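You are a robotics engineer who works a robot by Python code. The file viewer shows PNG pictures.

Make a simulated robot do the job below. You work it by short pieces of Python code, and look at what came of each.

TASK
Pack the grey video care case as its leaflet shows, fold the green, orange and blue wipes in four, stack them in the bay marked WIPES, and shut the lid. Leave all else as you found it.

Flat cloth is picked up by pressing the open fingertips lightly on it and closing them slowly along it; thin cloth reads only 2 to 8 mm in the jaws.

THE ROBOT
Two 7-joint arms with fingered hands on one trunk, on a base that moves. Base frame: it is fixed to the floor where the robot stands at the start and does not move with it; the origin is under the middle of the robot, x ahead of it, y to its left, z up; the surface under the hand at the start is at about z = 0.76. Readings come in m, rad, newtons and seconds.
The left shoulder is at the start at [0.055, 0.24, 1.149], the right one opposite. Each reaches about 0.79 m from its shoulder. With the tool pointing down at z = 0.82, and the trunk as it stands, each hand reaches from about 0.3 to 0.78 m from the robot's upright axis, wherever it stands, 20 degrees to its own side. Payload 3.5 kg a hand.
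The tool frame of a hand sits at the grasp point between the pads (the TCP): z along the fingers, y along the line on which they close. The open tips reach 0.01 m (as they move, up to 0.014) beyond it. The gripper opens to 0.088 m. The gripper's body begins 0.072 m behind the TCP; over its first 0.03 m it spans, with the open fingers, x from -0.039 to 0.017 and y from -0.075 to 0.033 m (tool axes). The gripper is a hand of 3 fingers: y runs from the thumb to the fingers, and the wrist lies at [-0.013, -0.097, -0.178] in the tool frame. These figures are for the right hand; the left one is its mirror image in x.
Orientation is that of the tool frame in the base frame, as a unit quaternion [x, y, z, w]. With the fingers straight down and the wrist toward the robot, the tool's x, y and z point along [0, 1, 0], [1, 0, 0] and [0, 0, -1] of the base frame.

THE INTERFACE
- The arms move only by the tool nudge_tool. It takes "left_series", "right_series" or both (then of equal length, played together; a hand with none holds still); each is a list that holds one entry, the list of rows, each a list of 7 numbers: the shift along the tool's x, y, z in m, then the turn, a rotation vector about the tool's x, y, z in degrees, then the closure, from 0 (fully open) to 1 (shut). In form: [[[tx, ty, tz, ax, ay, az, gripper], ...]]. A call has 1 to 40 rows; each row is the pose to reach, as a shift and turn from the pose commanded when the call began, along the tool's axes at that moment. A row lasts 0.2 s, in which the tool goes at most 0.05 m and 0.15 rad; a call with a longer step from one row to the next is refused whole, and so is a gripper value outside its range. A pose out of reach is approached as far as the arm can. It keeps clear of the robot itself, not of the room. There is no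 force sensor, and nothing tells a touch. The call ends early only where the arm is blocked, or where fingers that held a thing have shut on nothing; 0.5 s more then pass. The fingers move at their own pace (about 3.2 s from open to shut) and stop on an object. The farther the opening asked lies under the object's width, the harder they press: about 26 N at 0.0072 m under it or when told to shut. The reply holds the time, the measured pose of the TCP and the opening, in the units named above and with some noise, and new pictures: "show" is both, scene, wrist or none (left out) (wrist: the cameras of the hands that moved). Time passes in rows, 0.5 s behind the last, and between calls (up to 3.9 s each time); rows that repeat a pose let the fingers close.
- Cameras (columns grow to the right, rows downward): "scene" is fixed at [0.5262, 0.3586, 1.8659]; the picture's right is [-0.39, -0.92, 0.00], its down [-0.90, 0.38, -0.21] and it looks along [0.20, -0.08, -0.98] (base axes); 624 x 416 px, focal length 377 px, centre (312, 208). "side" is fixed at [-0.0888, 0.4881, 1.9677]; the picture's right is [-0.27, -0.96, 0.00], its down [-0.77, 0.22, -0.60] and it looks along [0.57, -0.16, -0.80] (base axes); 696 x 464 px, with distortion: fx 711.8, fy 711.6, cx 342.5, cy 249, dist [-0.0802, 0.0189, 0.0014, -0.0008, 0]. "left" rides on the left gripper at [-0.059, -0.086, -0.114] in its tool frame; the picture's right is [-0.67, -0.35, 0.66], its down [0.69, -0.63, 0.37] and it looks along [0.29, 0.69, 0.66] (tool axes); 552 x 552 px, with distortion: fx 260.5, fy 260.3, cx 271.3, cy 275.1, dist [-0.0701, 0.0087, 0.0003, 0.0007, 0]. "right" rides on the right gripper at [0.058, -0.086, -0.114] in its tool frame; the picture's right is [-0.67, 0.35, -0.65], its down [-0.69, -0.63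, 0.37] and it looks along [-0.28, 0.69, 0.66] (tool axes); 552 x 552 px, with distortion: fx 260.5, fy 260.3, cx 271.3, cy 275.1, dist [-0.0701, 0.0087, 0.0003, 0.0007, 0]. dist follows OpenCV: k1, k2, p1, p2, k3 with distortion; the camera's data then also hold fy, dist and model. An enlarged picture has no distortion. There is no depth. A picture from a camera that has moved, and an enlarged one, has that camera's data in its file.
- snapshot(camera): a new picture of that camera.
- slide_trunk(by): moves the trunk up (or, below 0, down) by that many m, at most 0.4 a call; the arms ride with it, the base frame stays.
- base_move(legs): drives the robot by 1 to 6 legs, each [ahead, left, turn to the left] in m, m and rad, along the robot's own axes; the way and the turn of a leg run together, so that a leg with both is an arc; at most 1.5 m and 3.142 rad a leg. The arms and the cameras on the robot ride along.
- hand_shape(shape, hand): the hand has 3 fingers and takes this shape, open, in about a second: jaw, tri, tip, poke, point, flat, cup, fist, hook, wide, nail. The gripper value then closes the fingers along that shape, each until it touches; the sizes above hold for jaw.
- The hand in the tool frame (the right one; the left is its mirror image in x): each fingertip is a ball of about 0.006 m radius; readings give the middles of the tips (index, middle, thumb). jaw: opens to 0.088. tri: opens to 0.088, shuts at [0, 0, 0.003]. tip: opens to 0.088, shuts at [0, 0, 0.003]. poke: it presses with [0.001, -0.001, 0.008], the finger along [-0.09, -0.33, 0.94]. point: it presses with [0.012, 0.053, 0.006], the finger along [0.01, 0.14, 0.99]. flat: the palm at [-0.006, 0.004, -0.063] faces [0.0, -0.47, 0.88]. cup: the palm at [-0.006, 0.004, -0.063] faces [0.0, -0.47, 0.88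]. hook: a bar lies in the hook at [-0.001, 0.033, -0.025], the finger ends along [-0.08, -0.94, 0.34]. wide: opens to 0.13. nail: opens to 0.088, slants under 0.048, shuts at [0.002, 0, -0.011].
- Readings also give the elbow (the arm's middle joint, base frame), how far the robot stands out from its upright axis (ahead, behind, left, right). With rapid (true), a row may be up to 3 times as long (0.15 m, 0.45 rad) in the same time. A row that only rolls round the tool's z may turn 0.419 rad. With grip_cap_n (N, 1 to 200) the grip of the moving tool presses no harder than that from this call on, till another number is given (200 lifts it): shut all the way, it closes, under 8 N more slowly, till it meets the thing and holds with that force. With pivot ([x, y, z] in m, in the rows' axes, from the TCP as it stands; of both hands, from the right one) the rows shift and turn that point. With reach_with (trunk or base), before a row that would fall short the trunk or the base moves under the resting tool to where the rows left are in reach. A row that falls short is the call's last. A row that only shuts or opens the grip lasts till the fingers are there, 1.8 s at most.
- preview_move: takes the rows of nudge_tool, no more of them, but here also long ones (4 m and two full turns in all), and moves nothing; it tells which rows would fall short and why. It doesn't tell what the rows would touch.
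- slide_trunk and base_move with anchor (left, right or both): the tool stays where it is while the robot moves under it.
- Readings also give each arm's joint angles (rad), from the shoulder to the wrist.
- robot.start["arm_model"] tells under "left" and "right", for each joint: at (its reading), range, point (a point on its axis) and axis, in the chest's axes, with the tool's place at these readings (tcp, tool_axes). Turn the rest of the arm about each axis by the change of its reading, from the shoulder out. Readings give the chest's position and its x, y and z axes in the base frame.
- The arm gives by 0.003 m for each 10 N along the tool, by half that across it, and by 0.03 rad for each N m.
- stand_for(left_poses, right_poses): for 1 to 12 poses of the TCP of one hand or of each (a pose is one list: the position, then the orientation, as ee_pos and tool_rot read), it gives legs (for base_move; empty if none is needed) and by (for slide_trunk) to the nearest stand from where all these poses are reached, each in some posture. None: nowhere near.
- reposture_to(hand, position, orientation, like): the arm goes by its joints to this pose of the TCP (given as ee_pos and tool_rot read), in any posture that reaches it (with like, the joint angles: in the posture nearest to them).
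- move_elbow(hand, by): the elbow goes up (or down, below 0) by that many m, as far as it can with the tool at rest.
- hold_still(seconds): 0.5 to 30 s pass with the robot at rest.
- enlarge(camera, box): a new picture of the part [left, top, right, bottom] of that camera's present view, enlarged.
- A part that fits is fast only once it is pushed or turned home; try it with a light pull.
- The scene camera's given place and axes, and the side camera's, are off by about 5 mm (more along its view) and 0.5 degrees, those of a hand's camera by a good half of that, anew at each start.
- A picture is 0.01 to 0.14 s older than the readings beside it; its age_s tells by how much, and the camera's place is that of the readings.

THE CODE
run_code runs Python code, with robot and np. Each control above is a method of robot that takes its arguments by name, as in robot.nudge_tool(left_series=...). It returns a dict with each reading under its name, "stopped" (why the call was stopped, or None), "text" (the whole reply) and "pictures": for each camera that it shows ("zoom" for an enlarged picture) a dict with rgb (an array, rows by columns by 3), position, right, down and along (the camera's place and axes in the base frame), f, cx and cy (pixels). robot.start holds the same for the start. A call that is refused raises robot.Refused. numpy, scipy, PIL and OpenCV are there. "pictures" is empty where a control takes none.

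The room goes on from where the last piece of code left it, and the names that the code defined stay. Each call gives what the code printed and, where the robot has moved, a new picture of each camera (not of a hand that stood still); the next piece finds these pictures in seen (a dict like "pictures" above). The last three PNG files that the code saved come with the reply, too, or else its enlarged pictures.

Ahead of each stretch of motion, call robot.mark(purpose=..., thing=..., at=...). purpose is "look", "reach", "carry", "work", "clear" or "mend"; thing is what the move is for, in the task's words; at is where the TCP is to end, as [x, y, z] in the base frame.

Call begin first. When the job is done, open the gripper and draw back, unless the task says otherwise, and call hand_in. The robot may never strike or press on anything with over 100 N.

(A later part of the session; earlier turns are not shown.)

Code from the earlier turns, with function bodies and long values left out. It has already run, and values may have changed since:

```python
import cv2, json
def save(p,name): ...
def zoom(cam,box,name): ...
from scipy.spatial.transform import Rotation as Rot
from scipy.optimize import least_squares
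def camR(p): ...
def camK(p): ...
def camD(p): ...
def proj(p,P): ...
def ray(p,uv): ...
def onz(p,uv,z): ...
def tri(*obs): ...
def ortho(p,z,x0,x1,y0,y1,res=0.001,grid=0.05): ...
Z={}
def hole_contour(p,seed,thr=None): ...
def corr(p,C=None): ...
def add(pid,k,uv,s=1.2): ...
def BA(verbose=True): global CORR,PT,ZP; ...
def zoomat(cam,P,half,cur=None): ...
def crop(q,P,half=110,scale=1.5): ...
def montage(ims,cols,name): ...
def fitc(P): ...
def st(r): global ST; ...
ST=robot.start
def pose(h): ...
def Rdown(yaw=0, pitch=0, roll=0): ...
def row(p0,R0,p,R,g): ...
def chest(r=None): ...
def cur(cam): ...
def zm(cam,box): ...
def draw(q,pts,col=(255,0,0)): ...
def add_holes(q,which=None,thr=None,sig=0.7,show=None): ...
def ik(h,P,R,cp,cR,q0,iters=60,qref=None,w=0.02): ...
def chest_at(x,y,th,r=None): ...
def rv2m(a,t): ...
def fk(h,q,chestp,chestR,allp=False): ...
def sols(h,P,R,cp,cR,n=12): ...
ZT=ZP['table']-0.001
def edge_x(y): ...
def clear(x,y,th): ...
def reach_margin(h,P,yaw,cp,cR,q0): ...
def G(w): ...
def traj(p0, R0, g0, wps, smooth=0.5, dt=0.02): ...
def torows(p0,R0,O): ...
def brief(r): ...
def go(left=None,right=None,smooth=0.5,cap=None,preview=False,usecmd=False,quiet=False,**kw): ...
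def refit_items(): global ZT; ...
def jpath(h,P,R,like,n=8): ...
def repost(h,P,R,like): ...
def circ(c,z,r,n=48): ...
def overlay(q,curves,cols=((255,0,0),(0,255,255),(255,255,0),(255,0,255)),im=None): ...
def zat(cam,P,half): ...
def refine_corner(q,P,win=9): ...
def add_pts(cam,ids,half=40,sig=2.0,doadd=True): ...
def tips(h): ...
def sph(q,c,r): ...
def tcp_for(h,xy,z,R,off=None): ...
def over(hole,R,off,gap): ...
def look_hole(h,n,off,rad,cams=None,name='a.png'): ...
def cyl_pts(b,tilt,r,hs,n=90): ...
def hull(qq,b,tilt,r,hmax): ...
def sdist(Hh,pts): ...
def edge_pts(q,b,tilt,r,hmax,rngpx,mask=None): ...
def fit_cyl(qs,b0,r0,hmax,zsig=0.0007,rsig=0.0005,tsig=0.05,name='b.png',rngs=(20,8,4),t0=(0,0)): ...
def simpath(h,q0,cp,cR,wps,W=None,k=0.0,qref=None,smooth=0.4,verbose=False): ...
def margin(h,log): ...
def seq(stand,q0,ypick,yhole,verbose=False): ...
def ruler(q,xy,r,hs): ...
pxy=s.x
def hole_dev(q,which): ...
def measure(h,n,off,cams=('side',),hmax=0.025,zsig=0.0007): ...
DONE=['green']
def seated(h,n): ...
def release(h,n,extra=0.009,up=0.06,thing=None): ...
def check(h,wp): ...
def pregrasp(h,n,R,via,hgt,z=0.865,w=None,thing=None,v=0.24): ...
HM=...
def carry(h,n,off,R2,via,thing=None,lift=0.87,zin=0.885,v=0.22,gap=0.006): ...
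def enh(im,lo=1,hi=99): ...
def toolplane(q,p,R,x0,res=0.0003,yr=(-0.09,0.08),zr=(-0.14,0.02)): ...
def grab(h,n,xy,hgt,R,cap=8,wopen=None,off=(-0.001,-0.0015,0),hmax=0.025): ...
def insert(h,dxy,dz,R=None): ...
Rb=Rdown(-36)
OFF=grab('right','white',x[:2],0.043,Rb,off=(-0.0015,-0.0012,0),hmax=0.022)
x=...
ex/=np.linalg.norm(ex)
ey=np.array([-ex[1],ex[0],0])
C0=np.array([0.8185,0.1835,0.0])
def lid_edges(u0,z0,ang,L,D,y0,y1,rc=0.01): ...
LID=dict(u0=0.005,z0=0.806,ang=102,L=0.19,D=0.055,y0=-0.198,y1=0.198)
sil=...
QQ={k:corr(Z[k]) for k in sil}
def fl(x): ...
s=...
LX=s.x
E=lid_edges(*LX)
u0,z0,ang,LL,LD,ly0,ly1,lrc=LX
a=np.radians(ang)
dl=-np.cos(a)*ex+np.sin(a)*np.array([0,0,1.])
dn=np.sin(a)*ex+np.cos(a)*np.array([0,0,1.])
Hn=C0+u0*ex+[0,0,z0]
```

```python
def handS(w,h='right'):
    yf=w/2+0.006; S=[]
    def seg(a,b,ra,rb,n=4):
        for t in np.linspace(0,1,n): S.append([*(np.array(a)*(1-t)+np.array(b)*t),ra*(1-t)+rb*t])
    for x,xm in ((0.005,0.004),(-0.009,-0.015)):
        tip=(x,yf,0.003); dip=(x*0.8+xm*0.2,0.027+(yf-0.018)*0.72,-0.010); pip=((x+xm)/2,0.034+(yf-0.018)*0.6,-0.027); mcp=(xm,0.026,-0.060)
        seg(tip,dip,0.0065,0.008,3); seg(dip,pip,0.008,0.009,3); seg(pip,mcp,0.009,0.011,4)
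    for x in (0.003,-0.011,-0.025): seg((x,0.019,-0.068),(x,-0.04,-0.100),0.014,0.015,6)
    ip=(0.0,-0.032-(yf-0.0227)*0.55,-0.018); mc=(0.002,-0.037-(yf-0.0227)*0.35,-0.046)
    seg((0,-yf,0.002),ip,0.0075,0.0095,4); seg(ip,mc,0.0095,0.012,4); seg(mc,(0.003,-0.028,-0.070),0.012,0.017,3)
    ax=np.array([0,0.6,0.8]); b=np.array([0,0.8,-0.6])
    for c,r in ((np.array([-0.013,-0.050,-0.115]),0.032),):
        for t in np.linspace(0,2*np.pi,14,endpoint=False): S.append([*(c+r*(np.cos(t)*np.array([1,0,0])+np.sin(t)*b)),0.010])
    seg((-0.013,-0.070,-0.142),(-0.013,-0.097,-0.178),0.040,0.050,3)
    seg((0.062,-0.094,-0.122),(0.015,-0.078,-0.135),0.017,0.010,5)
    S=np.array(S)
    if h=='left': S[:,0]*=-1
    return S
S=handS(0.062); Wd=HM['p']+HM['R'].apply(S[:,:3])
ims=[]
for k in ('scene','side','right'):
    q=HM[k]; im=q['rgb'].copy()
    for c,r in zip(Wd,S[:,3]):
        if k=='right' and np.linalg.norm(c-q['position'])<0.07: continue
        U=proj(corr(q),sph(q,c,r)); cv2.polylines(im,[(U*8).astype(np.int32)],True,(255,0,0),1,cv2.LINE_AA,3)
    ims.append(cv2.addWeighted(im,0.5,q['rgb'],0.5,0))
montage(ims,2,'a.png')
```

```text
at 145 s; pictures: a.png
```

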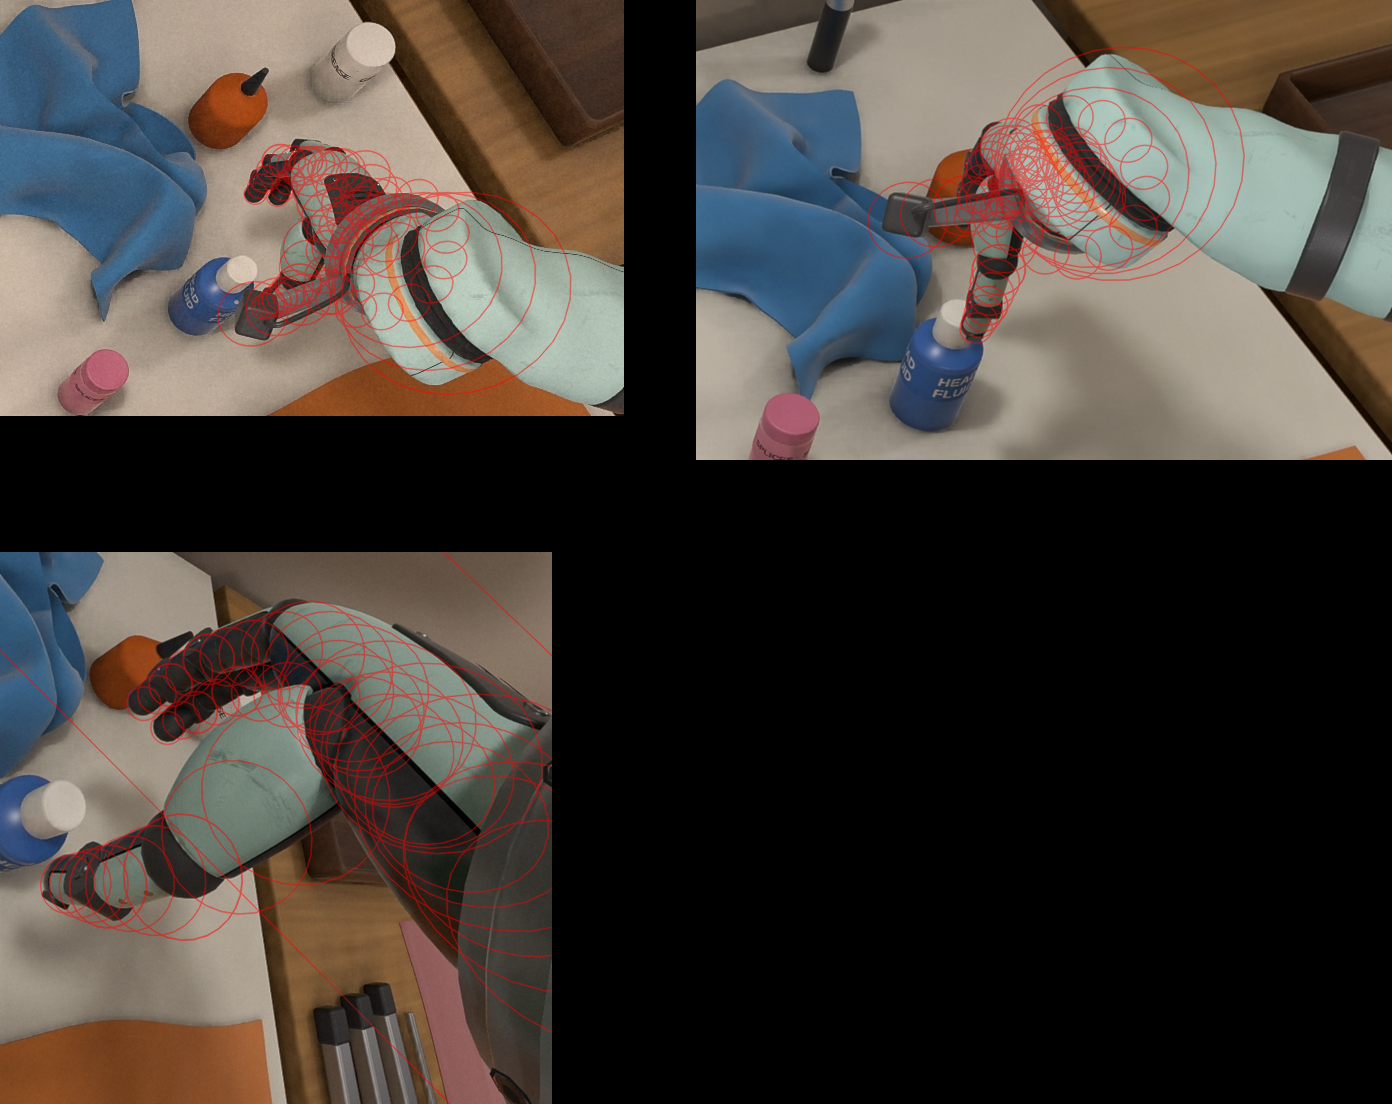

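```python
_handS=handS
def handS(w,h='right'):
    S=_handS(w,'right'); S=np.vstack([S,[[0.007,-0.022,-0.066,0.0135],[0.004,0.031,-0.058,0.0105],[-0.015,0.031,-0.058,0.0105],[0.004,-0.030,-0.052,0.013]]])
    if h=='left': S[:,0]*=-1
    return S
def sd_box(P,o,axes,lo,hi):
    Q=(P-o)@np.array(axes).T; c=(np.array(lo)+hi)/2; d=np.abs(Q-c)-(np.array(hi)-lo)/2
    return np.linalg.norm(np.maximum(d,0),axis=1)+np.minimum(d.max(1),0)
def sd_cyl(P,xy,r,z0,z1):
    d=np.c_[np.linalg.norm(P[:,:2]-xy,axis=1)-r,np.abs(P[:,2]-(z0+z1)/2)-(z1-z0)/2]; return np.linalg.norm(np.maximum(d,0),axis=1)+np.minimum(d.max(1),0)
EZ=np.array([0,0,1.])
def sd_lid(P): return sd_box(P,Hn,[dl,ey,dn],[0,ly0-0.001,0],[LL,ly1+0.001,0.048])
def sd_wall(P): return (np.array([0.9995,0.0086,0])-P)@ex
def sd_case(P): return sd_box(P,Hn,[ex,ey,EZ],[-0.192,ly0,-0.04],[0,ly1,0])
def clearance(P,R,w,jar=None):
    S=handS(w); Wd=P+R.apply(S[:,:3]); r=S[:,3]
    o=dict(lid=(sd_lid(Wd)-r).min(),wall=(sd_wall(Wd)-r).min(),table=(Wd[:,2]-ZT-r).min(),case=(sd_case(Wd)-r).min())
    if jar is not None: o['jar']=(sd_cyl(Wd,jar,0.0237,ZT,ZT+0.05)-r).min()
    return {k:round(float(v)*1000,1) for k,v in o.items()}
cp,cR=chest(); qn=np.array(ST['right_joint angles']); sh=fk('right',qn,cp,cR,True)[2][1]; print(sh)
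res=[]
for yaw in range(-10,81,10):
  for roll in (0,10,20,30,40,50,60):
    for pitch in (0,10):
        R=Rdown(yaw,pitch,roll); P=np.array([*pxy,ZT+0.040])-R.apply([-0.0015,-0.001,0.003])
        c=clearance(P,R,0.060,pxy); wr=P+R.apply([-0.013,-0.097,-0.178])
        if min(c['lid'],c['wall'])>0: res.append((yaw,roll,pitch,c,round(float(np.linalg.norm(wr-sh)),3)))
for r in res: print(r)
```

```text
[ 0.3177 -0.1367  0.9891]
(30, 50, 0, {'lid': 1.0, 'wall': 13.7, 'table': 27.8, 'case': 51.9, 'jar': 3.8}, 0.599)
(30, 50, 10, {'lid': 1.9, 'wall': 17.1, 'table': 28.2, 'case': 52.1, 'jar': 3.6}, 0.588)
(30, 60, 0, {'lid': 1.5, 'wall': 11.8, 'table': 27.0, 'case': 52.1, 'jar': 3.8}, 0.612)
(30, 60, 10, {'lid': 2.9, 'wall': 15.1, 'table': 28.2, 'case': 52.2, 'jar': 3.6}, 0.606)
(40, 20, 0, {'lid': 0.1, 'wall': 20.0, 'table': 30.9, 'case': 54.6, 'jar': 3.8}, 0.578)
(40, 30, 0, {'lid': 3.1, 'wall': 14.3, 'table': 29.8, 'case': 54.8, 'jar': 3.8}, 0.596)
(40, 30, 10, {'lid': 3.9, 'wall': 21.4, 'table': 28.0, 'case': 54.7, 'jar': 3.6}, 0.578)
(40, 40, 0, {'lid': 4.3, 'wall': 9.5, 'table': 28.7, 'case': 55.0, 'jar': 3.8}, 0.613)
(40, 40, 10, {'lid': 5.4, 'wall': 15.2, 'table': 28.1, 'case': 55.1, 'jar': 3.6}, 0.599)
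(40, 50, 0, {'lid': 4.5, 'wall': 6.0, 'table': 27.8, 'case': 55.2, 'jar': 3.8}, 0.629)
(40, 50, 10, {'lid': 6.2, 'wall': 10.0, 'table': 28.2, 'case': 55.3, 'jar': 3.6}, 0.62)
(40, 60, 0, {'lid': 4.7, 'wall': 3.7, 'table': 27.0, 'case': 55.4, 'jar': 3.8}, 0.644)
(40, 60, 10, {'lid': 6.4, 'wall': 6.0, 'table': 28.2, 'case': 55.5, 'jar': 3.6}, 0.639)
(50, 20, 0, {'lid': 5.4, 'wall': 16.4, 'table': 30.9, 'case': 58.7, 'jar': 3.8}, 0.598)
(50, 20, 10, {'lid': 4.7, 'wall': 23.5, 'table': 27.9, 'case': 58.6, 'jar': 3.5}, 0.581)
(50, 30, 0, {'lid': 8.3, 'wall': 9.4, 'table': 29.8, 'case': 58.9, 'jar': 3.8}, 0.62)
(50, 30, 10, {'lid': 9.8, 'wall': 15.5, 'table': 28.0, 'case': 59.0, 'jar': 3.6}, 0.605)
(50, 40, 0, {'lid': 8.5, 'wall': 0.9, 'table': 28.7, 'case': 59.1, 'jar': 3.8}, 0.64)
(50, 40, 10, {'lid': 10.1, 'wall': 8.5, 'table': 28.1, 'case': 59.2, 'jar': 3.6}, 0.629)
(60, 20, 0, {'lid': 10.5, 'wall': 14.3, 'table': 30.9, 'case': 63.7, 'jar': 3.8}, 0.619)
(60, 20, 10, {'lid': 10.2, 'wall': 19.9, 'table': 27.9, 'case': 63.8, 'jar': 3.5}, 0.606)
(60, 30, 10, {'lid': 15.2, 'wall': 8.4, 'table': 28.0, 'case': 64.0, 'jar': 3.6}, 0.633)
(70, 10, 0, {'lid': 2.8, 'wall': 23.7, 'table': 32.2, 'case': 69.1, 'jar': 3.8}, 0.612)
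(70, 10, 10, {'lid': 3.6, 'wall': 28.2, 'table': 27.6, 'case': 69.1, 'jar': 3.5}, 0.602)
(70, 20, 10, {'lid': 15.6, 'wall': 8.3, 'table': 27.9, 'case': 69.4, 'jar': 3.5}, 0.631)
(80, 10, 0, {'lid': 6.0, 'wall': 7.3, 'table': 32.2, 'case': 75.1, 'jar': 3.8}, 0.631)
(80, 10, 10, {'lid': 9.0, 'wall': 13.6, 'table': 27.6, 'case': 75.1, 'jar': 3.5}, 0.625)
at 145 s; pictures: none, as the robot has not moved
```

```python
def gpose(yaw,pitch,roll,hg=0.040):
    R=Rdown(yaw,pitch,roll); return np.array([*pxy,ZT+hg])-R.apply([-0.0015,-0.001,0.003]),R
for yaw,pitch,roll in [(50,0,22),(48,5,25),(45,5,28),(50,8,25),(55,8,22)]:
    P,R=gpose(yaw,pitch,roll); print((yaw,pitch,roll),clearance(P,R,0.060,pxy),np.linalg.norm(P+R.apply([-0.013,-0.097,-0.178])-sh).round(3))
    s=sols('right',P,R,cp,cR,30); best={}
    for m,q,el in s:
        if el[2]>0.9: best.setdefault((q[5]>0,q[6]>0,q[2]>0.8),(round(m,2),q.round(2).tolist(),el.round(2).tolist()))
    for k,v in best.items(): print('    ',v)
    out=[]
    for dx in (-0.2,0,0.1,0.2,0.3):
        for dz in (0.3,0.5,0.7,1.0,1.5):
            dv=np.array([dx,-1,dz]); dv/=np.linalg.norm(dv); cs=[clearance(P+dv*t,R,0.062,pxy) for t in np.arange(0,0.07,0.004)]
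            out.append((min(min(c['lid'],c['wall'],c['jar']+2) for c in cs),dx,dz,{k:min(c[k] for c in cs) for k in ('lid','wall','jar')}))
    print('   ',sorted(out,key=lambda o:-o[0])[:2])
```

```text
(50, 0, 22) {'lid': 7.5, 'wall': 14.9, 'table': 30.7, 'case': 58.7, 'jar': 3.8} 0.603
    [(5.9, 0.2, 1.5, {'lid': 7.3, 'wall': 9.1, 'jar': 3.9}), (5.5, 0.3, 1.5, {'lid': 7.3, 'wall': 5.5, 'jar': 4.3})]
(48, 5, 25) {'lid': 7.4, 'wall': 16.9, 'table': 31.0, 'case': 57.9, 'jar': 3.8} 0.596
    [(6.8, 0.2, 1.5, {'lid': 7.0, 'wall': 11.1, 'jar': 4.8}), (6.8, 0.3, 1.5, {'lid': 7.0, 'wall': 7.4, 'jar': 4.8})]
(45, 5, 28) {'lid': 6.0, 'wall': 16.2, 'table': 31.0, 'case': 56.6, 'jar': 3.8} 0.595
    [(5.6, 0.1, 1.5, {'lid': 5.6, 'wall': 14.2, 'jar': 4.8}), (5.6, 0.2, 1.0, {'lid': 5.6, 'wall': 8.8, 'jar': 3.8})]
(50, 8, 25) {'lid': 8.9, 'wall': 18.0, 'table': 29.2, 'case': 58.8, 'jar': 3.7} 0.596
    [(6.7, 0, 1.5, {'lid': 8.6, 'wall': 18.0, 'jar': 4.7}), (6.7, 0.1, 1.5, {'lid': 8.6, 'wall': 16.0, 'jar': 4.7})]
(55, 8, 22) {'lid': 9.8, 'wall': 18.5, 'table': 29.1, 'case': 61.2, 'jar': 3.7} 0.601
    [(6.7, 0.1, 1.5, {'lid': 9.8, 'wall': 16.4, 'jar': 4.7}), (6.7, 0.2, 1.5, {'lid': 9.8, 'wall': 12.7, 'jar': 4.7})]
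at 145 s; pictures: none, as the robot has not moved
```

```python
def shoulder(h,q,cp,cR):
    _,_,pts,ax=fk(h,q,cp,cR,True); A=np.zeros((3,3));b=np.zeros(3)
    for i in range(3): M=np.eye(3)-np.outer(ax[i],ax[i]); A+=M; b+=M@pts[i]
    s=np.linalg.solve(A,b); A=np.zeros((3,3));b=np.zeros(3)
    for i in range(4,7): M=np.eye(3)-np.outer(ax[i],ax[i]); A+=M; b+=M@pts[i]
    return s,np.linalg.solve(A,b)
s_,w_=shoulder('right',qn,cp,cR); p_,r_=fk('right',qn,cp,cR); print(s_,r_.T@(w_-p_))
for j4 in (0.06,0.2,0.3,0.4,0.5,0.6,0.8):
    q=qn.copy(); q[3]=j4; a,b=shoulder('right',q,cp,cR); print(j4,np.linalg.norm(a-b).round(4),end='; ')
P,R=gpose(50,8,25); wr=P+R.apply([-0.013,-0.097,-0.178]); print(wr)
for th in (38,45,50,55,60,70):
    out=[]
    for y in (-0.1,-0.07,-0.044,-0.02,0.0):
        x=clear(0,y,np.radians(th))-0.015; c2,R2_=chest_at(x,y,np.radians(th)); out.append((round(x,3),round(float(np.linalg.norm(shoulder('right',qn,c2,R2_)[0]-wr)),3)))
    print(th,out)
pz=zm('scene',[360,270,624,416]); montage([ortho(corr(pz),z,-0.1,0.4,-0.3,0.25,res=0.001) for z in (0.66,0.71)],2,'a.png')
```

```text
[ 0.3095 -0.1409  0.9887] [-0.0126 -0.0968 -0.1778]
0.06 0.5969; 0.2 0.5985; 0.3 0.5978; 0.4 0.5957; 0.5 0.592; 0.6 0.5869; 0.8 0.5723; [ 0.9126 -0.1363  0.9473]
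38 [(np.float64(0.068), 0.6), (np.float64(0.066), 0.599), (np.float64(0.065), 0.599), (np.float64(0.064), 0.601), (np.float64(0.063), 0.602)]
45 [(np.float64(0.071), 0.584), (np.float64(0.07), 0.585), (np.float64(0.069), 0.587), (np.float64(0.068), 0.589), (np.float64(0.067), 0.592)]
50 [(np.float64(0.076), 0.574), (np.float64(0.074), 0.576), (np.float64(0.073), 0.579), (np.float64(0.072), 0.582), (np.float64(0.072), 0.586)]
55 [(np.float64(0.082), 0.565), (np.float64(0.081), 0.568), (np.float64(0.08), 0.572), (np.float64(0.079), 0.577), (np.float64(0.078), 0.581)]
60 [(np.float64(0.089), 0.559), (np.float64(0.088), 0.563), (np.float64(0.087), 0.568), (np.float64(0.086), 0.573), (np.float64(0.085), 0.579)]
70 [(np.float64(0.102), 0.557), (np.float64(0.1), 0.563), (np.float64(0.099), 0.57), (np.float64(0.098), 0.578), (np.float64(0.097), 0.585)]
at 145 s; pictures: a.png
```

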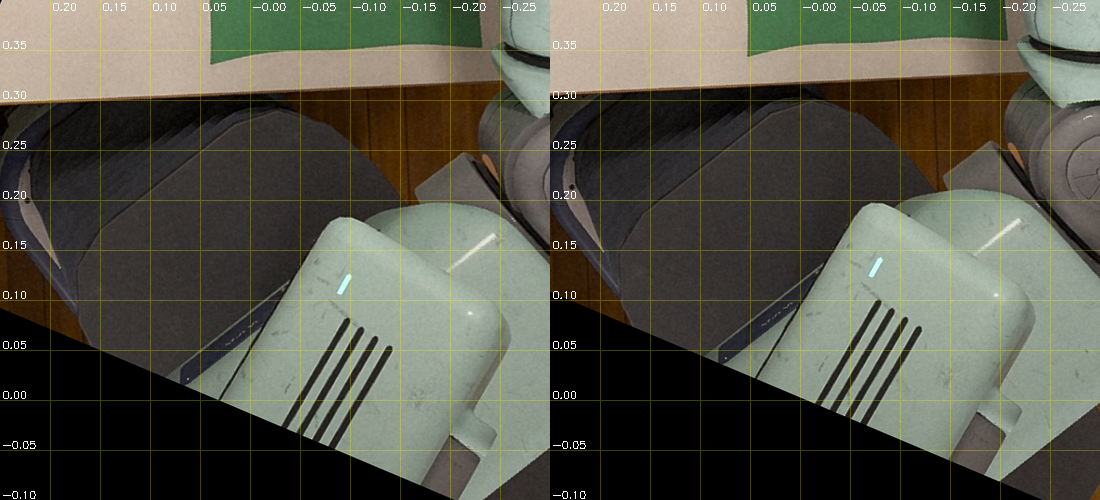

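```python
ST2=(0.077,-0.07,np.radians(55)); cp2,cR2=chest_at(*ST2); print(clear(*ST2))
def listsols(P,R,cp,cR,h='right',n=30,zmin=0.88):
    s=sols(h,P,R,cp,cR,n); best={}
    for m,q,el in s:
        if el[2]>zmin: best.setdefault((q[5]>0,q[6]>0,q[2]>0.8,q[0]>0.5),(round(m,2),q.round(2).tolist(),el.round(2).tolist()))
    for k,v in best.items(): print('    ',v)
for yaw,pitch,roll in [(52,0,24),(55,5,23)]:
    P,R=gpose(yaw,pitch,roll); print((yaw,pitch,roll),clearance(P,R,0.060,pxy)); listsols(P,R,cp2,cR2)
OBST={'orange':[(0.0195,0.802),(0.012,0.812),(0.006,0.825),(0.003,0.843)],'white':[(0.016,0.818)],'yellow':[(0.01,0.814),(0.007,0.836)],'pink':[(0.0135,0.821)],'blue':[(0.0175,0.82),(0.0095,0.844)],'red':[(0.0145,0.815),(0.008,0.836)],'brush':[(0.008,0.842)],'green':[(0.012,0.841)]}
def clear_items(P,R,w):
    S=handS(w); Wd=P+R.apply(S[:,:3]); o={}
    for n,cs in OBST.items(): o[n]=round(1000*min(float((sd_cyl(Wd,PT['h_'+n][:2],r,0.78,z)-S[:,3]).min()) for r,z in cs),1)
    walls=np.minimum(sd_box(Wd,Hn,[ex,ey,EZ],[-0.192,ly0,-0.04],[-0.186,ly1,0]),sd_box(Wd,Hn,[ex,ey,EZ],[-0.192,ly1-0.006,-0.04],[0,ly1,0]))
    o['walls']=round(1000*float((walls-S[:,3]).min()),1); return {k:v for k,v in o.items() if v<15}
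for yaw in (30,45,60,75,90,110):
    R=Rdown(yaw,0,24); P=np.array([*PT['h_purple'][:2],0.7677+0.042])-R.apply([-0.0015,-0.001,0.003]); print(yaw,clear_items(P,R,0.043),clear_items(P,R,0.052)); listsols(P,R,cp2,cR2,n=14)
```

```text
0.018978303129867646
(52, 0, 24) {'lid': 9.0, 'wall': 12.9, 'table': 30.4, 'case': 59.7, 'jar': 3.8}
     (0.56, [1.39, 1.04, 1.57, 0.6, 0.58, -2.21, -0.14], [0.65, -0.06, 0.94])
     (0.55, [1.09, 1.59, -0.97, 0.59, -0.97, 1.44, 2.03], [0.64, -0.16, 0.99])
     (0.55, [1.06, 1.14, 0.89, 0.59, 1.47, -2.09, 0.06], [0.65, -0.11, 0.91])
     (0.55, [1.02, 1.16, 0.78, 0.58, 1.58, -2.04, 0.06], [0.65, -0.11, 0.91])
     (0.41, [1.68, 1.11, 2.15, 0.59, 1.48, 2.0, 1.35], [0.65, -0.05, 0.98])
(55, 5, 23) {'lid': 11.2, 'wall': 15.8, 'table': 31.0, 'case': 61.1, 'jar': 3.8}
     (0.6, [1.22, 1.04, 1.34, 0.64, 1.05, -2.24, -0.09], [0.65, -0.07, 0.91])
     (0.6, [1.01, 1.61, -0.92, 0.63, -0.85, 1.39, 1.93], [0.64, -0.17, 0.99])
     (0.59, [0.95, 1.16, 0.79, 0.63, 1.68, -2.01, -0.02], [0.64, -0.12, 0.9])
     (0.35, [1.69, 1.12, 2.21, 0.63, 1.47, 2.01, 1.22], [0.65, -0.04, 0.99])
30 {'orange': -0.2, 'walls': 4.9} {'orange': -2.6, 'walls': 2.7}
     (0.71, [1.1, 1.07, -0.45, 1.81, 1.28, -1.57, 1.79], [0.64, -0.06, 0.88])
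     (0.43, [1.61, 1.38, -1.26, 1.83, -2.44, 1.1, -1.79], [0.65, -0.07, 1.01])
45 {'orange': 1.0, 'walls': 6.9} {'orange': 0.2, 'walls': 5.2}
     (0.79, [1.13, 1.17, -0.52, 1.72, 1.44, -1.31, 1.39], [0.64, -0.07, 0.91])
     (0.73, [1.56, 1.4, -1.21, 1.74, -2.13, 0.9, -2.17], [0.65, -0.08, 1.0])
     (0.24, [2.23, -0.16, 2.12, 1.74, 1.79, 1.58, 1.72], [0.37, 0.22, 1.02])
60 {'orange': 5.8, 'white': 10.2, 'walls': 5.0} {'orange': 5.8, 'white': 9.1, 'walls': 2.8}
     (0.92, [1.15, 1.16, -0.51, 1.6, 1.68, -1.25, 0.96], [0.64, -0.07, 0.91])
     (0.25, [1.7, -0.15, 1.41, 1.62, 0.38, -2.28, 0.09], [0.41, 0.2, 0.89])
     (0.24, [1.87, -0.16, 1.64, 1.62, 1.79, 2.14, 1.52], [0.4, 0.21, 0.93])
     (0.06, [-0.98, 2.51, 1.06, 1.41, 2.42, -0.48, 0.4], [0.61, -0.05, 1.07])
75 {'orange': 8.1, 'white': 7.0, 'walls': 1.9} {'orange': 8.1, 'white': 4.7, 'walls': -1.1}
     (0.95, [1.17, 1.07, -0.44, 1.43, 1.91, -1.39, 0.59], [0.64, -0.04, 0.9])
     (0.37, [1.96, -0.03, 1.8, 1.45, 1.6, 2.24, 1.22], [0.43, 0.21, 0.96])
90 {'orange': 13.2, 'white': 6.7, 'walls': -0.4} {'orange': 13.2, 'white': 3.8, 'walls': -1.8}
     (0.77, [1.24, 0.96, -0.36, 1.22, 2.09, -1.64, 0.33], [0.63, -0.01, 0.89])
     (0.51, [1.69, 1.26, -1.37, 1.24, -1.12, 1.09, 2.49], [0.65, -0.03, 1.0])
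     (0.5, [2.02, 0.09, 1.93, 1.24, 1.4, 2.29, 0.99], [0.46, 0.2, 0.99])
     (0.39, [1.9, 0.06, 1.72, 1.24, 0.26, -2.47, -0.26], [0.46, 0.2, 0.96])
110 {'white': 11.9, 'walls': -1.0} {'white': 9.1, 'walls': -1.8}
     (0.86, [1.75, 1.08, -1.4, 0.89, -1.12, 1.52, 1.92], [0.63, 0.03, 1.0])
     (0.62, [1.4, 0.8, -0.27, 0.88, 2.24, -2.06, 0.1], [0.61, 0.05, 0.9])
     (0.38, [1.97, 0.24, 1.93, 0.89, 1.2, 2.48, 0.73], [0.5, 0.18, 0.99])
at 145 s; pictures: none, as the robot has not moved
```

```python
def jsim(h,q0,q1,cp,cR,w=0.04,n=24,verbose=True):
    worst={};Ps=[]
    for s in np.linspace(0,1,n+1):
        p,r,pts,_=fk(h,q0+s*(q1-q0),cp,cR,True); R=Rot.from_matrix(r); c=clearance(p,R,w); Ps.append(p)
        for k,v in c.items(): worst[k]=min(worst.get(k,1e9),v)
        if verbose and round(s*n)%3==0: print('   ',p.round(2),r[:,2].round(2),pts[3].round(2),c)
    Ps=np.array(Ps); d=(Ps[-1]-Ps[0]); d/=np.linalg.norm(d); dev=np.linalg.norm(np.cross(Ps-Ps[0],d),axis=1).max()
    return worst,round(float(dev),3),round(float(Ps[:,2].min()),3)
cp,cR=chest(); qn=np.array(ST['right_joint angles'])
for A,RA in [([0.664,0.275,0.87],Rdown(42)),([0.64,0.15,0.92],Rdown(30)),([0.62,0.0,0.93],Rdown(15))]:
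    qa,_,_=simpath('right',qn,cp,cR,[(A,RA,0,0.2)])
    for B,RB in [([0.73,-0.32,0.93],Rdown(30,0,15)),([0.70,-0.28,0.93],Rdown(30,0,10))]:
        for like in ([0.9,1.6,-0.7,1.5,2.0,-1.3,0.6],[0.3,1.3,0.4,1.5,2.0,-1.7,0.2]):
            qb,e,pts=ik('right',np.array(B),RB,cp,cR,like,iters=100); print(A,B,round(e,4),qb.round(2),pts[3].round(2),jsim('right',qa,qb,cp,cR,verbose=False))
```

```text
[0.664, 0.275, 0.87] [0.73, -0.32, 0.93] 0.0001 [ 1.71  2.47 -1.57  1.5   2.83 -1.28 -0.15] [ 0.39 -0.41  1.09] ({'lid': 14.3, 'wall': 29.9, 'table': 90.4, 'case': 51.5}, 0.286, 0.867)
[0.664, 0.275, 0.87] [0.73, -0.32, 0.93] 0.0 [-0.32  1.29  1.34  1.48  2.36 -1.98  0.52] [ 0.44 -0.43  0.94] ({'lid': -18.4, 'wall': 15.1, 'table': 86.1, 'case': 51.5}, 0.278, 0.864)
[0.664, 0.275, 0.87] [0.7, -0.28, 0.93] 0.0276 [ 1.57  2.54 -1.46  1.8   2.71 -1.07 -0.09] [ 0.37 -0.41  1.12] ({'lid': 1.4, 'wall': 81.6, 'table': 86.6, 'case': 47.6}, 0.247, 0.865)
[0.664, 0.275, 0.87] [0.7, -0.28, 0.93] 0.0 [-0.36  1.22  1.37  1.77  2.28 -1.93  0.66] [ 0.42 -0.44  0.93] ({'lid': -6.7, 'wall': 56.2, 'table': 88.9, 'case': 49.9}, 0.261, 0.866)
[0.64, 0.15, 0.92] [0.73, -0.32, 0.93] 0.0001 [ 1.71  2.47 -1.57  1.5   2.83 -1.28 -0.15] [ 0.39 -0.41  1.09] ({'lid': 52.6, 'wall': 69.2, 'table': 128.1, 'case': 89.1}, 0.263, 0.911)
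[0.64, 0.15, 0.92] [0.73, -0.32, 0.93] 0.0 [-0.32  1.29  1.34  1.48  2.36 -1.98  0.52] [ 0.44 -0.43  0.94] ({'lid': 66.6, 'wall': 53.1, 'table': 127.3, 'case': 100.3}, 0.295, 0.905)
[0.64, 0.15, 0.92] [0.7, -0.28, 0.93] 0.0276 [ 1.57  2.54 -1.46  1.8   2.71 -1.07 -0.09] [ 0.37 -0.41  1.12] ({'lid': 42.4, 'wall': 120.6, 'table': 123.3, 'case': 84.4}, 0.221, 0.906)
[0.64, 0.15, 0.92] [0.7, -0.28, 0.93] 0.0 [-0.36  1.22  1.37  1.77  2.28 -1.93  0.66] [ 0.42 -0.44  0.93] ({'lid': 55.4, 'wall': 100.6, 'table': 137.4, 'case': 98.4}, 0.269, 0.915)
[0.62, 0.0, 0.93] [0.73, -0.32, 0.93] 0.0001 [ 1.71  2.47 -1.57  1.5   2.83 -1.28 -0.15] [ 0.39 -0.41  1.09] ({'lid': 103.8, 'wall': 104.0, 'table': 135.9, 'case': 100.9}, 0.255, 0.919)
[0.62, 0.0, 0.93] [0.73, -0.32, 0.93] 0.0 [-0.32  1.29  1.34  1.48  2.36 -1.98  0.52] [ 0.44 -0.43  0.94] ({'lid': 106.7, 'wall': 86.4, 'table': 149.7, 'case': 114.6}, 0.332, 0.924)
[0.62, 0.0, 0.93] [0.7, -0.28, 0.93] 0.0276 [ 1.57  2.54 -1.46  1.8   2.71 -1.07 -0.09] [ 0.37 -0.41  1.12] ({'lid': 95.7, 'wall': 152.0, 'table': 130.5, 'case': 98.3}, 0.217, 0.914)
[0.62, 0.0, 0.93] [0.7, -0.28, 0.93] 0.0 [-0.36  1.22  1.37  1.77  2.28 -1.93  0.66] [ 0.42 -0.44  0.93] ({'lid': 74.3, 'wall': 136.4, 'table': 150.7, 'case': 112.9}, 0.294, 0.927)
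at 145 s; pictures: none, as the robot has not moved
```

```python
Pg,Rg=gpose(53,3,24,0.041); dv=np.array([0.1,-1,1.5]); dv/=np.linalg.norm(dv); Rh=Rdown(62,3,24); Ph=np.array([*PT['h_purple'][:2],0.7677+0.041])-Rh.apply([-0.0015,-0.001,0.003])
print(clearance(Pg,Rg,0.062,pxy),[clearance(Pg+dv*t,Rg,0.062,pxy) for t in (0.02,0.04,0.06)])
def cont(qb):
    w1=[(Pg+[-0.03,-0.13,0.07],Rg,0,0.2),(Pg+[0,-0.07,0.06],Rg,0,0.2),(Pg+dv*0.06,Rg,0,0.1),(Pg,Rg,0,0.1)]
    q1,e1,l1=simpath('right',qb,cp2,cR2,w1)
    w2=[(Pg+[0,-0.07,0.03],Rg,0,0.2),([0.82,-0.12,0.88],Rg,0,0.2),([0.72,-0.06,0.90],Rg,0,0.2),([0.65,0.2,0.90],Rh,0,0.2),(Ph+[0,0,0.07],Rh,0,0.2),(Ph,Rh,0,0.2)]
    q2,e2,l2=simpath('right',q1,cp2,cR2,w2); el=np.array([l[1] for l in l1+l2])
    return round(max(e1,e2),3),margin('right',l1+l2),el[:,2].min().round(2),q1.round(1),q2.round(1)
for A,RA in [([0.62,0.0,0.95],Rdown(15)),([0.60,-0.10,0.97],Rdown(5))]:
    qa,_,_=simpath('right',qn,cp,cR,[([0.66,0.27,0.88],Rdown(42),0,0.2),(A,RA,0,0.2)]); print('A',A,qa.round(2))
    for B,RB in [([0.73,-0.30,0.95],Rdown(25,0,10)),([0.76,-0.28,0.95],Rdown(15,10,0)),([0.80,-0.30,0.95],Rdown(10,15,0))]:
        for like in ([1.0,1.9,-0.7,1.5,2.2,-1.1,0.6],[0.6,1.3,0.3,1.5,2.0,-1.7,0.5]):
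            qb,e,pts=ik('right',np.array(B),RB,cp,cR,like,iters=100,qref=np.array(like)); print('  ',B,round(e,4),qb.round(2),pts[3].round(2),jsim('right',qa,qb,cp,cR,verbose=False)[1:],fk('right',qb,cp2,cR2)[0].round(2),cont(qb))
```

```text
{'lid': 9.5, 'wall': 14.4, 'table': 33.1, 'case': 59.6, 'jar': 4.8} [{'lid': 12.7, 'wall': 13.8, 'table': 49.8, 'case': 64.3, 'jar': 5.1}, {'lid': 20.7, 'wall': 13.2, 'table': 66.4, 'case': 73.8, 'jar': 17.8}, {'lid': 27.9, 'wall': 12.6, 'table': 83.0, 'case': 86.7, 'jar': 34.2}]
A [0.62, 0.0, 0.95] [ 2.24  1.87 -1.41  2.39 -2.29  1.87 -2.34]
   [0.73, -0.3, 0.95] 0.0 [ 1.57  2.52 -1.42  1.65  2.69 -1.15  0.  ] [ 0.37 -0.41  1.11] (0.236, 0.936) [ 0.79 -0.12  0.95] (np.float64(0.374), (0.02, 4), np.float64(0.94), array([ 0.9,  1.6, -0.6,  0.6,  2.8, -1.4, -0.3]), array([-1.1,  2.5,  1.1,  1.4,  2.4, -0.5,  0.4]))
   [0.73, -0.3, 0.95] 0.0 [-0.06  1.27  1.32  1.61  2.25 -2.23  0.83] [ 0.46 -0.41  0.92] (0.356, 0.95) [ 0.79 -0.12  0.95] (np.float64(0.0), (0.43, 4), np.float64(0.85), array([ 0.9,  1.2,  0.5,  0.6,  1.9, -1.9,  0. ]), array([ 1. ,  1. , -0.2,  1.6,  1.6, -1.4,  0.9]))
   [0.76, -0.28, 0.95] 0.0188 [ 1.41  2.54 -1.33  1.88  2.2  -0.68  0.29] [ 0.37 -0.39  1.14] (0.176, 0.931) [ 0.81 -0.08  0.94] (np.float64(0.232), (0.02, 4), np.float64(0.97), array([ 0.9,  1.6, -0.6,  0.6,  2.8, -1.5, -0.3]), array([-1.1,  2.5,  1.2,  1.4,  2.4, -0.5,  0.4]))
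   [0.76, -0.28, 0.95] 0.0 [ 0.13  1.18  1.2   1.84  1.83 -2.14  0.89] [ 0.48 -0.39  0.88] (0.355, 0.95) [ 0.82 -0.09  0.95] (np.float64(0.0), (0.43, 4), np.float64(0.84), array([ 0.9,  1.2,  0.6,  0.6,  1.8, -1.9,  0. ]), array([ 1. ,  0.9, -0.1,  1.6,  1.6, -1.5,  0.9]))
   [0.8, -0.3, 0.95] 0.0 [ 1.33  2.5  -1.34  1.77  2.12 -0.52  0.33] [ 0.39 -0.39  1.14] (0.165, 0.928) [ 0.86 -0.1   0.95] (np.float64(0.344), (0.02, 5), np.float64(0.95), array([ 0.9,  1.6, -0.6,  0.6,  2.8, -1.4, -0.3]), array([-1.1,  2.5,  1.2,  1.4,  2.4, -0.5,  0.4]))
   [0.8, -0.3, 0.95] 0.0 [ 0.24  1.16  1.16  1.75  1.6  -2.01  0.76] [ 0.49 -0.37  0.87] (0.377, 0.95) [ 0.86 -0.1   0.95] (np.float64(0.0), (0.43, 4), np.float64(0.84), array([ 0.9,  1.2,  0.6,  0.6,  1.8, -1.9,  0. ]), array([ 1. ,  0.9, -0.1,  1.6,  1.6, -1.5,  0.9]))
A [0.6, -0.1, 0.97] [ 2.28  2.21 -1.3   2.49 -2.27  2.07 -2.54]
   [0.73, -0.3, 0.95] 0.0 [ 1.57  2.52 -1.42  1.65  2.69 -1.15  0.  ] [ 0.37 -0.41  1.11] (0.256, 0.95) [ 0.79 -0.12  0.95] (np.float64(0.374), (0.02, 4), np.float64(0.94), array([ 0.9,  1.6, -0.6,  0.6,  2.8, -1.4, -0.3]), array([-1.1,  2.5,  1.1,  1.4,  2.4, -0.5,  0.4]))
   [0.73, -0.3, 0.95] 0.0 [-0.06  1.27  1.32  1.61  2.25 -2.23  0.83] [ 0.46 -0.41  0.92] (0.383, 0.95) [ 0.79 -0.12  0.95] (np.float64(0.0), (0.43, 4), np.float64(0.85), array([ 0.9,  1.2,  0.5,  0.6,  1.9, -1.9,  0. ]), array([ 1. ,  1. , -0.2,  1.6,  1.6, -1.4,  0.9]))
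   [0.76, -0.28, 0.95] 0.0188 [ 1.41  2.54 -1.33  1.88  2.2  -0.68  0.29] [ 0.37 -0.39  1.14] (0.205, 0.941) [ 0.81 -0.08  0.94] (np.float64(0.232), (0.02, 4), np.float64(0.97), array([ 0.9,  1.6, -0.6,  0.6,  2.8, -1.5, -0.3]), array([-1.1,  2.5,  1.2,  1.4,  2.4, -0.5,  0.4]))
   [0.76, -0.28, 0.95] 0.0 [ 0.13  1.18  1.2   1.84  1.83 -2.14  0.89] [ 0.48 -0.39  0.88] (0.376, 0.95) [ 0.82 -0.09  0.95] (np.float64(0.0), (0.43, 4), np.float64(0.84), array([ 0.9,  1.2,  0.6,  0.6,  1.8, -1.9,  0. ]), array([ 1. ,  0.9, -0.1,  1.6,  1.6, -1.5,  0.9]))
   [0.8, -0.3, 0.95] 0.0 [ 1.33  2.5  -1.34  1.77  2.12 -0.52  0.33] [ 0.39 -0.39  1.14] (0.197, 0.95) [ 0.86 -0.1   0.95] (np.float64(0.344), (0.02, 5), np.float64(0.95), array([ 0.9,  1.6, -0.6,  0.6,  2.8, -1.4, -0.3]), array([-1.1,  2.5,  1.2,  1.4,  2.4, -0.5,  0.4]))
   [0.8, -0.3, 0.95] 0.0 [ 0.24  1.16  1.16  1.75  1.6  -2.01  0.76] [ 0.49 -0.37  0.87] (0.4, 0.95) [ 0.86 -0.1   0.95] (np.float64(0.0), (0.43, 4), np.float64(0.84), array([ 0.9,  1.2,  0.6,  0.6,  1.8, -1.9,  0. ]), array([ 1. ,  0.9, -0.1,  1.6,  1.6, -1.5,  0.9]))
at 145 s; pictures: none, as the robot has not moved
```

```python
def swivel(h,q,cp,cR,dz):
    q=np.array(q,float); P,R,pts,_=fk(h,q,cp,cR,True); z0=pts[3][2]
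    for it in range(400):
        p,r,pts,ax=fk(h,q,cp,cR,True); e=z0+dz-pts[3][2]
        if abs(e)<0.001: break
        J=np.vstack([np.cross(ax,p-pts).T,0.3*ax.T]); n=np.linalg.svd(J)[2][-1]; je=np.r_[np.cross(ax[:3],pts[3]-pts[:3])[:,2],0,0,0,0]@n
        q=q+n*np.sign(je*e)*0.01; q,_,_=ik(h,P,R,cp,cR,q,iters=3)
    return q
for ST2 in [(0.070,-0.06,np.radians(47)),(0.077,-0.07,np.radians(55))]:
    cp2,cR2=chest_at(*ST2); print(ST2,clear(*ST2))
    q0,e,pts=ik('right',Pg,Rg,cp2,cR2,[1.0,1.4,-0.3,0.6,2.5,-1.6,-0.1],iters=100)
    for dz in (0.015,0,-0.015,-0.03):
        q1=swivel('right',q0,cp2,cR2,dz)
        for Rm in (Rg,Rdown(25,3,24)):
            w2=[(Pg+[0,-0.07,0.03],Rg,0,0.2),([0.83,-0.10,0.88],Rm,0,0.2),([0.75,-0.04,0.90],Rm,0,0.2),([0.68,0.2,0.90],Rh,0,0.2),(Ph+[0,0,0.07],Rh,0,0.2),(Ph,Rh,0,0.2)]
            q2,e2,l2=simpath('right',q1,cp2,cR2,w2); el=np.array([l[1] for l in l2])
            print('  ',round(e,4),q1.round(2),fk('right',q1,cp2,cR2,True)[2][3].round(2),round(e2,3),margin('right',l2),el[:,2].min().round(3),q2.round(1),el[-1].round(2))
```

```text
(0.07, -0.06, np.float64(0.8203047484373349)) 0.016033131361602226
   0.0 [ 1.37  1.35 -0.95  0.4   2.8  -1.53 -0.29] [ 0.64 -0.15  0.97] 0.077 (0.02, 5) 0.972 [-1.1  2.5  1.2  1.3  2.5 -0.5  0.3] [ 0.61 -0.1   1.06]
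   0.0 [ 1.37  1.35 -0.95  0.4   2.8  -1.53 -0.29] [ 0.64 -0.15  0.97] 0.056 (0.02, 5) 0.914 [ 1.3  1.  -0.7  1.5  1.7 -1.1  0.8] [ 0.63 -0.07  0.91]
   0.0 [ 1.27  1.27 -0.39  0.39  2.36 -1.64 -0.19] [ 0.64 -0.15  0.96] 0.077 (0.02, 5) 0.958 [-1.1  2.5  1.2  1.3  2.5 -0.5  0.3] [ 0.61 -0.1   1.06]
   0.0 [ 1.27  1.27 -0.39  0.39  2.36 -1.64 -0.19] [ 0.64 -0.15  0.96] 0.073 (0.02, 2) 0.958 [-1.1  2.5  1.3  1.3  2.4 -0.6  0.3] [ 0.61 -0.1   1.05]
   0.0 [ 1.27  1.13  0.37  0.39  1.69 -1.84 -0.12] [ 0.64 -0.13  0.94] 0.0 (0.31, 4) 0.829 [ 1.2  0.6 -0.1  1.5  1.5 -1.6  0.8] [ 0.59 -0.03  0.83]
   0.0 [ 1.27  1.13  0.37  0.39  1.69 -1.84 -0.12] [ 0.64 -0.13  0.94] 0.0 (0.31, 4) 0.839 [ 1.2  0.7 -0.2  1.5  1.5 -1.6  0.8] [ 0.6  -0.04  0.84]
   0.0 [ 1.32  1.07  0.7   0.39  1.37 -1.92 -0.12] [ 0.64 -0.12  0.94] 0.0 (0.26, 6) 0.798 [ 1.2  0.4  0.2  1.5  1.3 -1.9  0.8] [0.54 0.02 0.8 ]
   0.0 [ 1.32  1.07  0.7   0.39  1.37 -1.92 -0.12] [ 0.64 -0.12  0.94] 0.0 (0.31, 4) 0.8 [ 1.2  0.4  0.2  1.5  1.3 -1.9  0.8] [0.54 0.02 0.8 ]
(0.077, -0.07, np.float64(0.9599310885968813)) 0.018978303129867646
   0.0 [ 0.87  1.54 -0.5   0.61  2.77 -1.47 -0.25] [ 0.64 -0.17  0.97] 0.005 (0.02, 5) 0.97 [-1.   2.5  1.1  1.4  2.5 -0.4  0.3] [ 0.61 -0.05  1.07]
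   0.0 [ 0.87  1.54 -0.5   0.61  2.77 -1.47 -0.25] [ 0.64 -0.17  0.97] 0.006 (0.02, 5) 0.97 [-1.1  2.5  1.3  1.4  2.2 -0.5  0.4] [ 0.62 -0.06  1.06]
   0.0 [ 0.81  1.48 -0.22  0.61  2.56 -1.54 -0.18] [ 0.64 -0.17  0.95] 0.002 (0.02, 5) 0.956 [-1.   2.5  1.1  1.4  2.5 -0.4  0.3] [ 0.61 -0.05  1.07]
   0.0 [ 0.81  1.48 -0.22  0.61  2.56 -1.54 -0.18] [ 0.64 -0.17  0.95] 0.004 (0.02, 1) 0.956 [-1.1  2.5  1.3  1.4  2.2 -0.5  0.4] [ 0.62 -0.06  1.06]
   0.0 [ 0.8   1.4   0.03  0.61  2.35 -1.64 -0.11] [ 0.64 -0.16  0.94] 0.0 (0.04, 2) 0.942 [-0.9  2.5  0.9  1.4  2.7 -0.4  0.1] [ 0.61 -0.04  1.09]
   0.0 [ 0.8   1.4   0.03  0.61  2.35 -1.64 -0.11] [ 0.64 -0.16  0.94] 0.0 (0.07, 2) 0.942 [-1.   2.5  1.   1.4  2.5 -0.4  0.3] [ 0.61 -0.05  1.08]
   0.0 [ 0.83  1.32  0.3   0.61  2.12 -1.76 -0.04] [ 0.64 -0.15  0.92] 0.0 (0.46, 5) 0.906 [ 1.1  1.2 -0.5  1.6  1.7 -1.2  0.9] [ 0.64 -0.07  0.91]
   0.0 [ 0.83  1.32  0.3   0.61  2.12 -1.76 -0.04] [ 0.64 -0.15  0.92] 0.003 (0.02, 5) 0.908 [-0.8  2.5  0.8  1.4  2.8 -0.3 -0. ] [ 0.6  -0.04  1.09]
at 145 s; pictures: none, as the robot has not moved
```

```python
release('right','white',extra=0.007,up=0.045,thing='white grease jar'); DONE.append('white')
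robot.mark(purpose='reach',thing='purple jar',at=[float(v) for v in Pg])
wp=[([0.65,0.22,0.90],Rdown(38),G(0.05),0.2),([0.63,-0.08,0.955],Rdown(10,5),G(0.062),0.24)]
check('right',wp); r=go(right=wp,preview=True)
if 'every row' in r['text']: go(right=wp)
cp,cR=chest(); qa=np.array(ST['right_joint angles'])
for B,RB in [([0.77,-0.31,0.95],Rdown(12,12,0)),([0.78,-0.33,0.95],Rdown(10,12,0)),([0.79,-0.32,0.95],Rdown(5,15,0))]:
    like=np.array([1.2,2.2,-1.1,1.7,2.0,-0.7,0.5]); qb,e,pts=ik('right',np.array(B),RB,cp,cR,like,iters=100,qref=like); print(B,round(e,4),qb.round(2),pts[3].round(2),jsim('right',qa,qb,cp,cR,w=0.062,verbose=True))
```

```text
sim [ 2.21  2.19 -1.37  2.49 -2.31  1.82 -2.45] err 0.0 (0.03, 4) elbow zmin 1.058
11 rows: every row is in reach
right fingertips at the last pose, as now bent (base frame): [[0.655, -0.07, 0.952], [0.659, -0.085, 0.953], [0.606, -0.084, 0.949]]
t=150.9 stopped=None
 left [0.2171, 0.5369, 0.9896] yaw 42.9 z [-0.003 -0.003 -1.   ] w 0.0445 q [1.541, 2.065, -0.705, 2.15, 2.169, -1.532, 1.206] el [-0.142, 0.451, 1.099]
 right [0.6311, -0.08, 0.955] yaw 10.1 z [ 0.085  0.017 -0.996] w 0.0636 q [2.238, 2.197, -1.386, 2.484, -2.307, 1.827, -2.47] el [0.466, -0.39, 1.062]
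 base [0.0601, -0.0444, 0.664] chest [0.1251, 0.0084, 0.9846]
    [ 0.63 -0.08  0.96] [ 0.09  0.02 -1.  ] [ 0.47 -0.39  1.06] {'lid': 200.2, 'wall': 320.8, 'table': 182.0, 'case': 156.7}
    [ 0.58 -0.04  0.94] [-0.33  0.4  -0.85] [ 0.46 -0.4   1.06] {'lid': 220.1, 'wall': 357.5, 'table': 153.1, 'case': 118.1}
    [0.56 0.   0.98] [-0.49  0.78 -0.39] [ 0.44 -0.4   1.07] {'lid': 245.5, 'wall': 376.8, 'table': 176.5, 'case': 144.1}
    [0.6  0.02 1.05] [-0.21  0.96  0.17] [ 0.43 -0.41  1.07] {'lid': 244.1, 'wall': 325.6, 'table': 223.7, 'case': 187.9}
    [ 0.69 -0.01  1.1 ] [0.39 0.8  0.47] [ 0.42 -0.41  1.08] {'lid': 201.6, 'wall': 280.5, 'table': 269.8, 'case': 231.6}
    [ 0.78 -0.09  1.1 ] [0.89 0.35 0.3 ] [ 0.4  -0.41  1.09] {'lid': 141.2, 'wall': 210.3, 'table': 261.9, 'case': 260.5}
    [ 0.83 -0.19  1.05] [ 0.97 -0.09 -0.21] [ 0.39 -0.41  1.1 ] {'lid': 151.6, 'wall': 164.0, 'table': 225.6, 'case': 274.7}
    [ 0.82 -0.27  0.99] [ 0.64 -0.21 -0.74] [ 0.38 -0.4   1.11] {'lid': 210.1, 'wall': 156.1, 'table': 201.3, 'case': 286.4}
    [ 0.77 -0.3   0.94] [ 0.19  0.05 -0.98] [ 0.37 -0.4   1.13] {'lid': 267.3, 'wall': 189.6, 'table': 162.5, 'case': 296.7}
[0.77, -0.31, 0.95] 0.0176 [ 1.47  2.54 -1.4   1.82  2.17 -0.67  0.28] [ 0.37 -0.4   1.13] ({'lid': 133.8, 'wall': 152.4, 'table': 153.1, 'case': 118.1}, 0.186, 0.94)
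    [ 0.63 -0.08  0.96] [ 0.09  0.02 -1.  ] [ 0.47 -0.39  1.06] {'lid': 200.2, 'wall': 320.8, 'table': 182.0, 'case': 156.7}
    [ 0.59 -0.04  0.94] [-0.34  0.4  -0.85] [ 0.46 -0.4   1.06] {'lid': 218.2, 'wall': 355.4, 'table': 153.9, 'case': 118.5}
    [ 0.57 -0.    0.98] [-0.49  0.79 -0.38] [ 0.44 -0.4   1.07] {'lid': 240.6, 'wall': 371.4, 'table': 178.9, 'case': 144.9}
    [0.61 0.01 1.05] [-0.18  0.96  0.19] [ 0.43 -0.41  1.07] {'lid': 235.4, 'wall': 318.3, 'table': 227.4, 'case': 190.0}
    [ 0.7  -0.02  1.1 ] [0.41 0.77 0.48] [ 0.42 -0.41  1.08] {'lid': 189.5, 'wall': 272.6, 'table': 273.4, 'case': 236.1}
    [ 0.79 -0.11  1.1 ] [0.9  0.3  0.31] [ 0.41 -0.41  1.09] {'lid': 139.2, 'wall': 198.0, 'table': 263.9, 'case': 267.5}
    [ 0.84 -0.22  1.05] [ 0.97 -0.15 -0.21] [ 0.39 -0.41  1.1 ] {'lid': 169.3, 'wall': 151.1, 'table': 227.7, 'case': 288.8}
    [ 0.83 -0.3   0.99] [ 0.63 -0.25 -0.73] [ 0.38 -0.41  1.11] {'lid': 236.7, 'wall': 147.9, 'table': 204.8, 'case': 312.3}
    [ 0.78 -0.33  0.95] [ 0.2   0.04 -0.98] [ 0.37 -0.4   1.13] {'lid': 295.8, 'wall': 183.8, 'table': 167.7, 'case': 326.7}
[0.78, -0.33, 0.95] 0.0052 [ 1.47  2.54 -1.42  1.75  2.2  -0.68  0.24] [ 0.37 -0.4   1.13] ({'lid': 139.2, 'wall': 142.7, 'table': 153.9, 'case': 118.5}, 0.192, 0.941)
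    [ 0.63 -0.08  0.96] [ 0.09  0.02 -1.  ] [ 0.47 -0.39  1.06] {'lid': 200.2, 'wall': 320.8, 'table': 182.0, 'case': 156.7}
    [ 0.59 -0.05  0.94] [-0.33  0.4  -0.86] [ 0.45 -0.4   1.06] {'lid': 217.0, 'wall': 354.9, 'table': 148.9, 'case': 114.6}
    [ 0.57 -0.01  0.97] [-0.47  0.78 -0.41] [ 0.44 -0.4   1.07] {'lid': 239.6, 'wall': 374.3, 'table': 163.7, 'case': 132.3}
    [0.6  0.01 1.02] [-0.17  0.98  0.1 ] [ 0.43 -0.4   1.08] {'lid': 240.4, 'wall': 318.7, 'table': 202.8, 'case': 167.7}
    [ 0.68 -0.01  1.07] [0.42 0.83 0.36] [ 0.42 -0.41  1.09] {'lid': 197.2, 'wall': 278.3, 'table': 246.4, 'case': 207.9}
    [ 0.77 -0.09  1.07] [0.89 0.4  0.2 ] [ 0.41 -0.4   1.1 ] {'lid': 131.5, 'wall': 211.6, 'table': 245.8, 'case': 238.0}
    [ 0.83 -0.18  1.04] [ 0.96 -0.04 -0.27] [ 0.39 -0.4   1.11] {'lid': 141.7, 'wall': 166.8, 'table': 216.3, 'case': 260.9}
    [ 0.83 -0.27  0.98] [ 0.65 -0.19 -0.73] [ 0.38 -0.4   1.13] {'lid': 211.5, 'wall': 149.2, 'table': 198.5, 'case': 288.8}
    [ 0.79 -0.31  0.95] [ 0.25  0.03 -0.97] [ 0.38 -0.39  1.15] {'lid': 286.2, 'wall': 175.5, 'table': 164.0, 'case': 318.8}
[0.79, -0.32, 0.95] 0.0079 [ 1.32  2.54 -1.36  1.81  2.01 -0.52  0.47] [ 0.38 -0.39  1.15] ({'lid': 122.4, 'wall': 149.0, 'table': 147.9, 'case': 114.6}, 0.164, 0.937)
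at 151 s; pictures: scene, right, side
```

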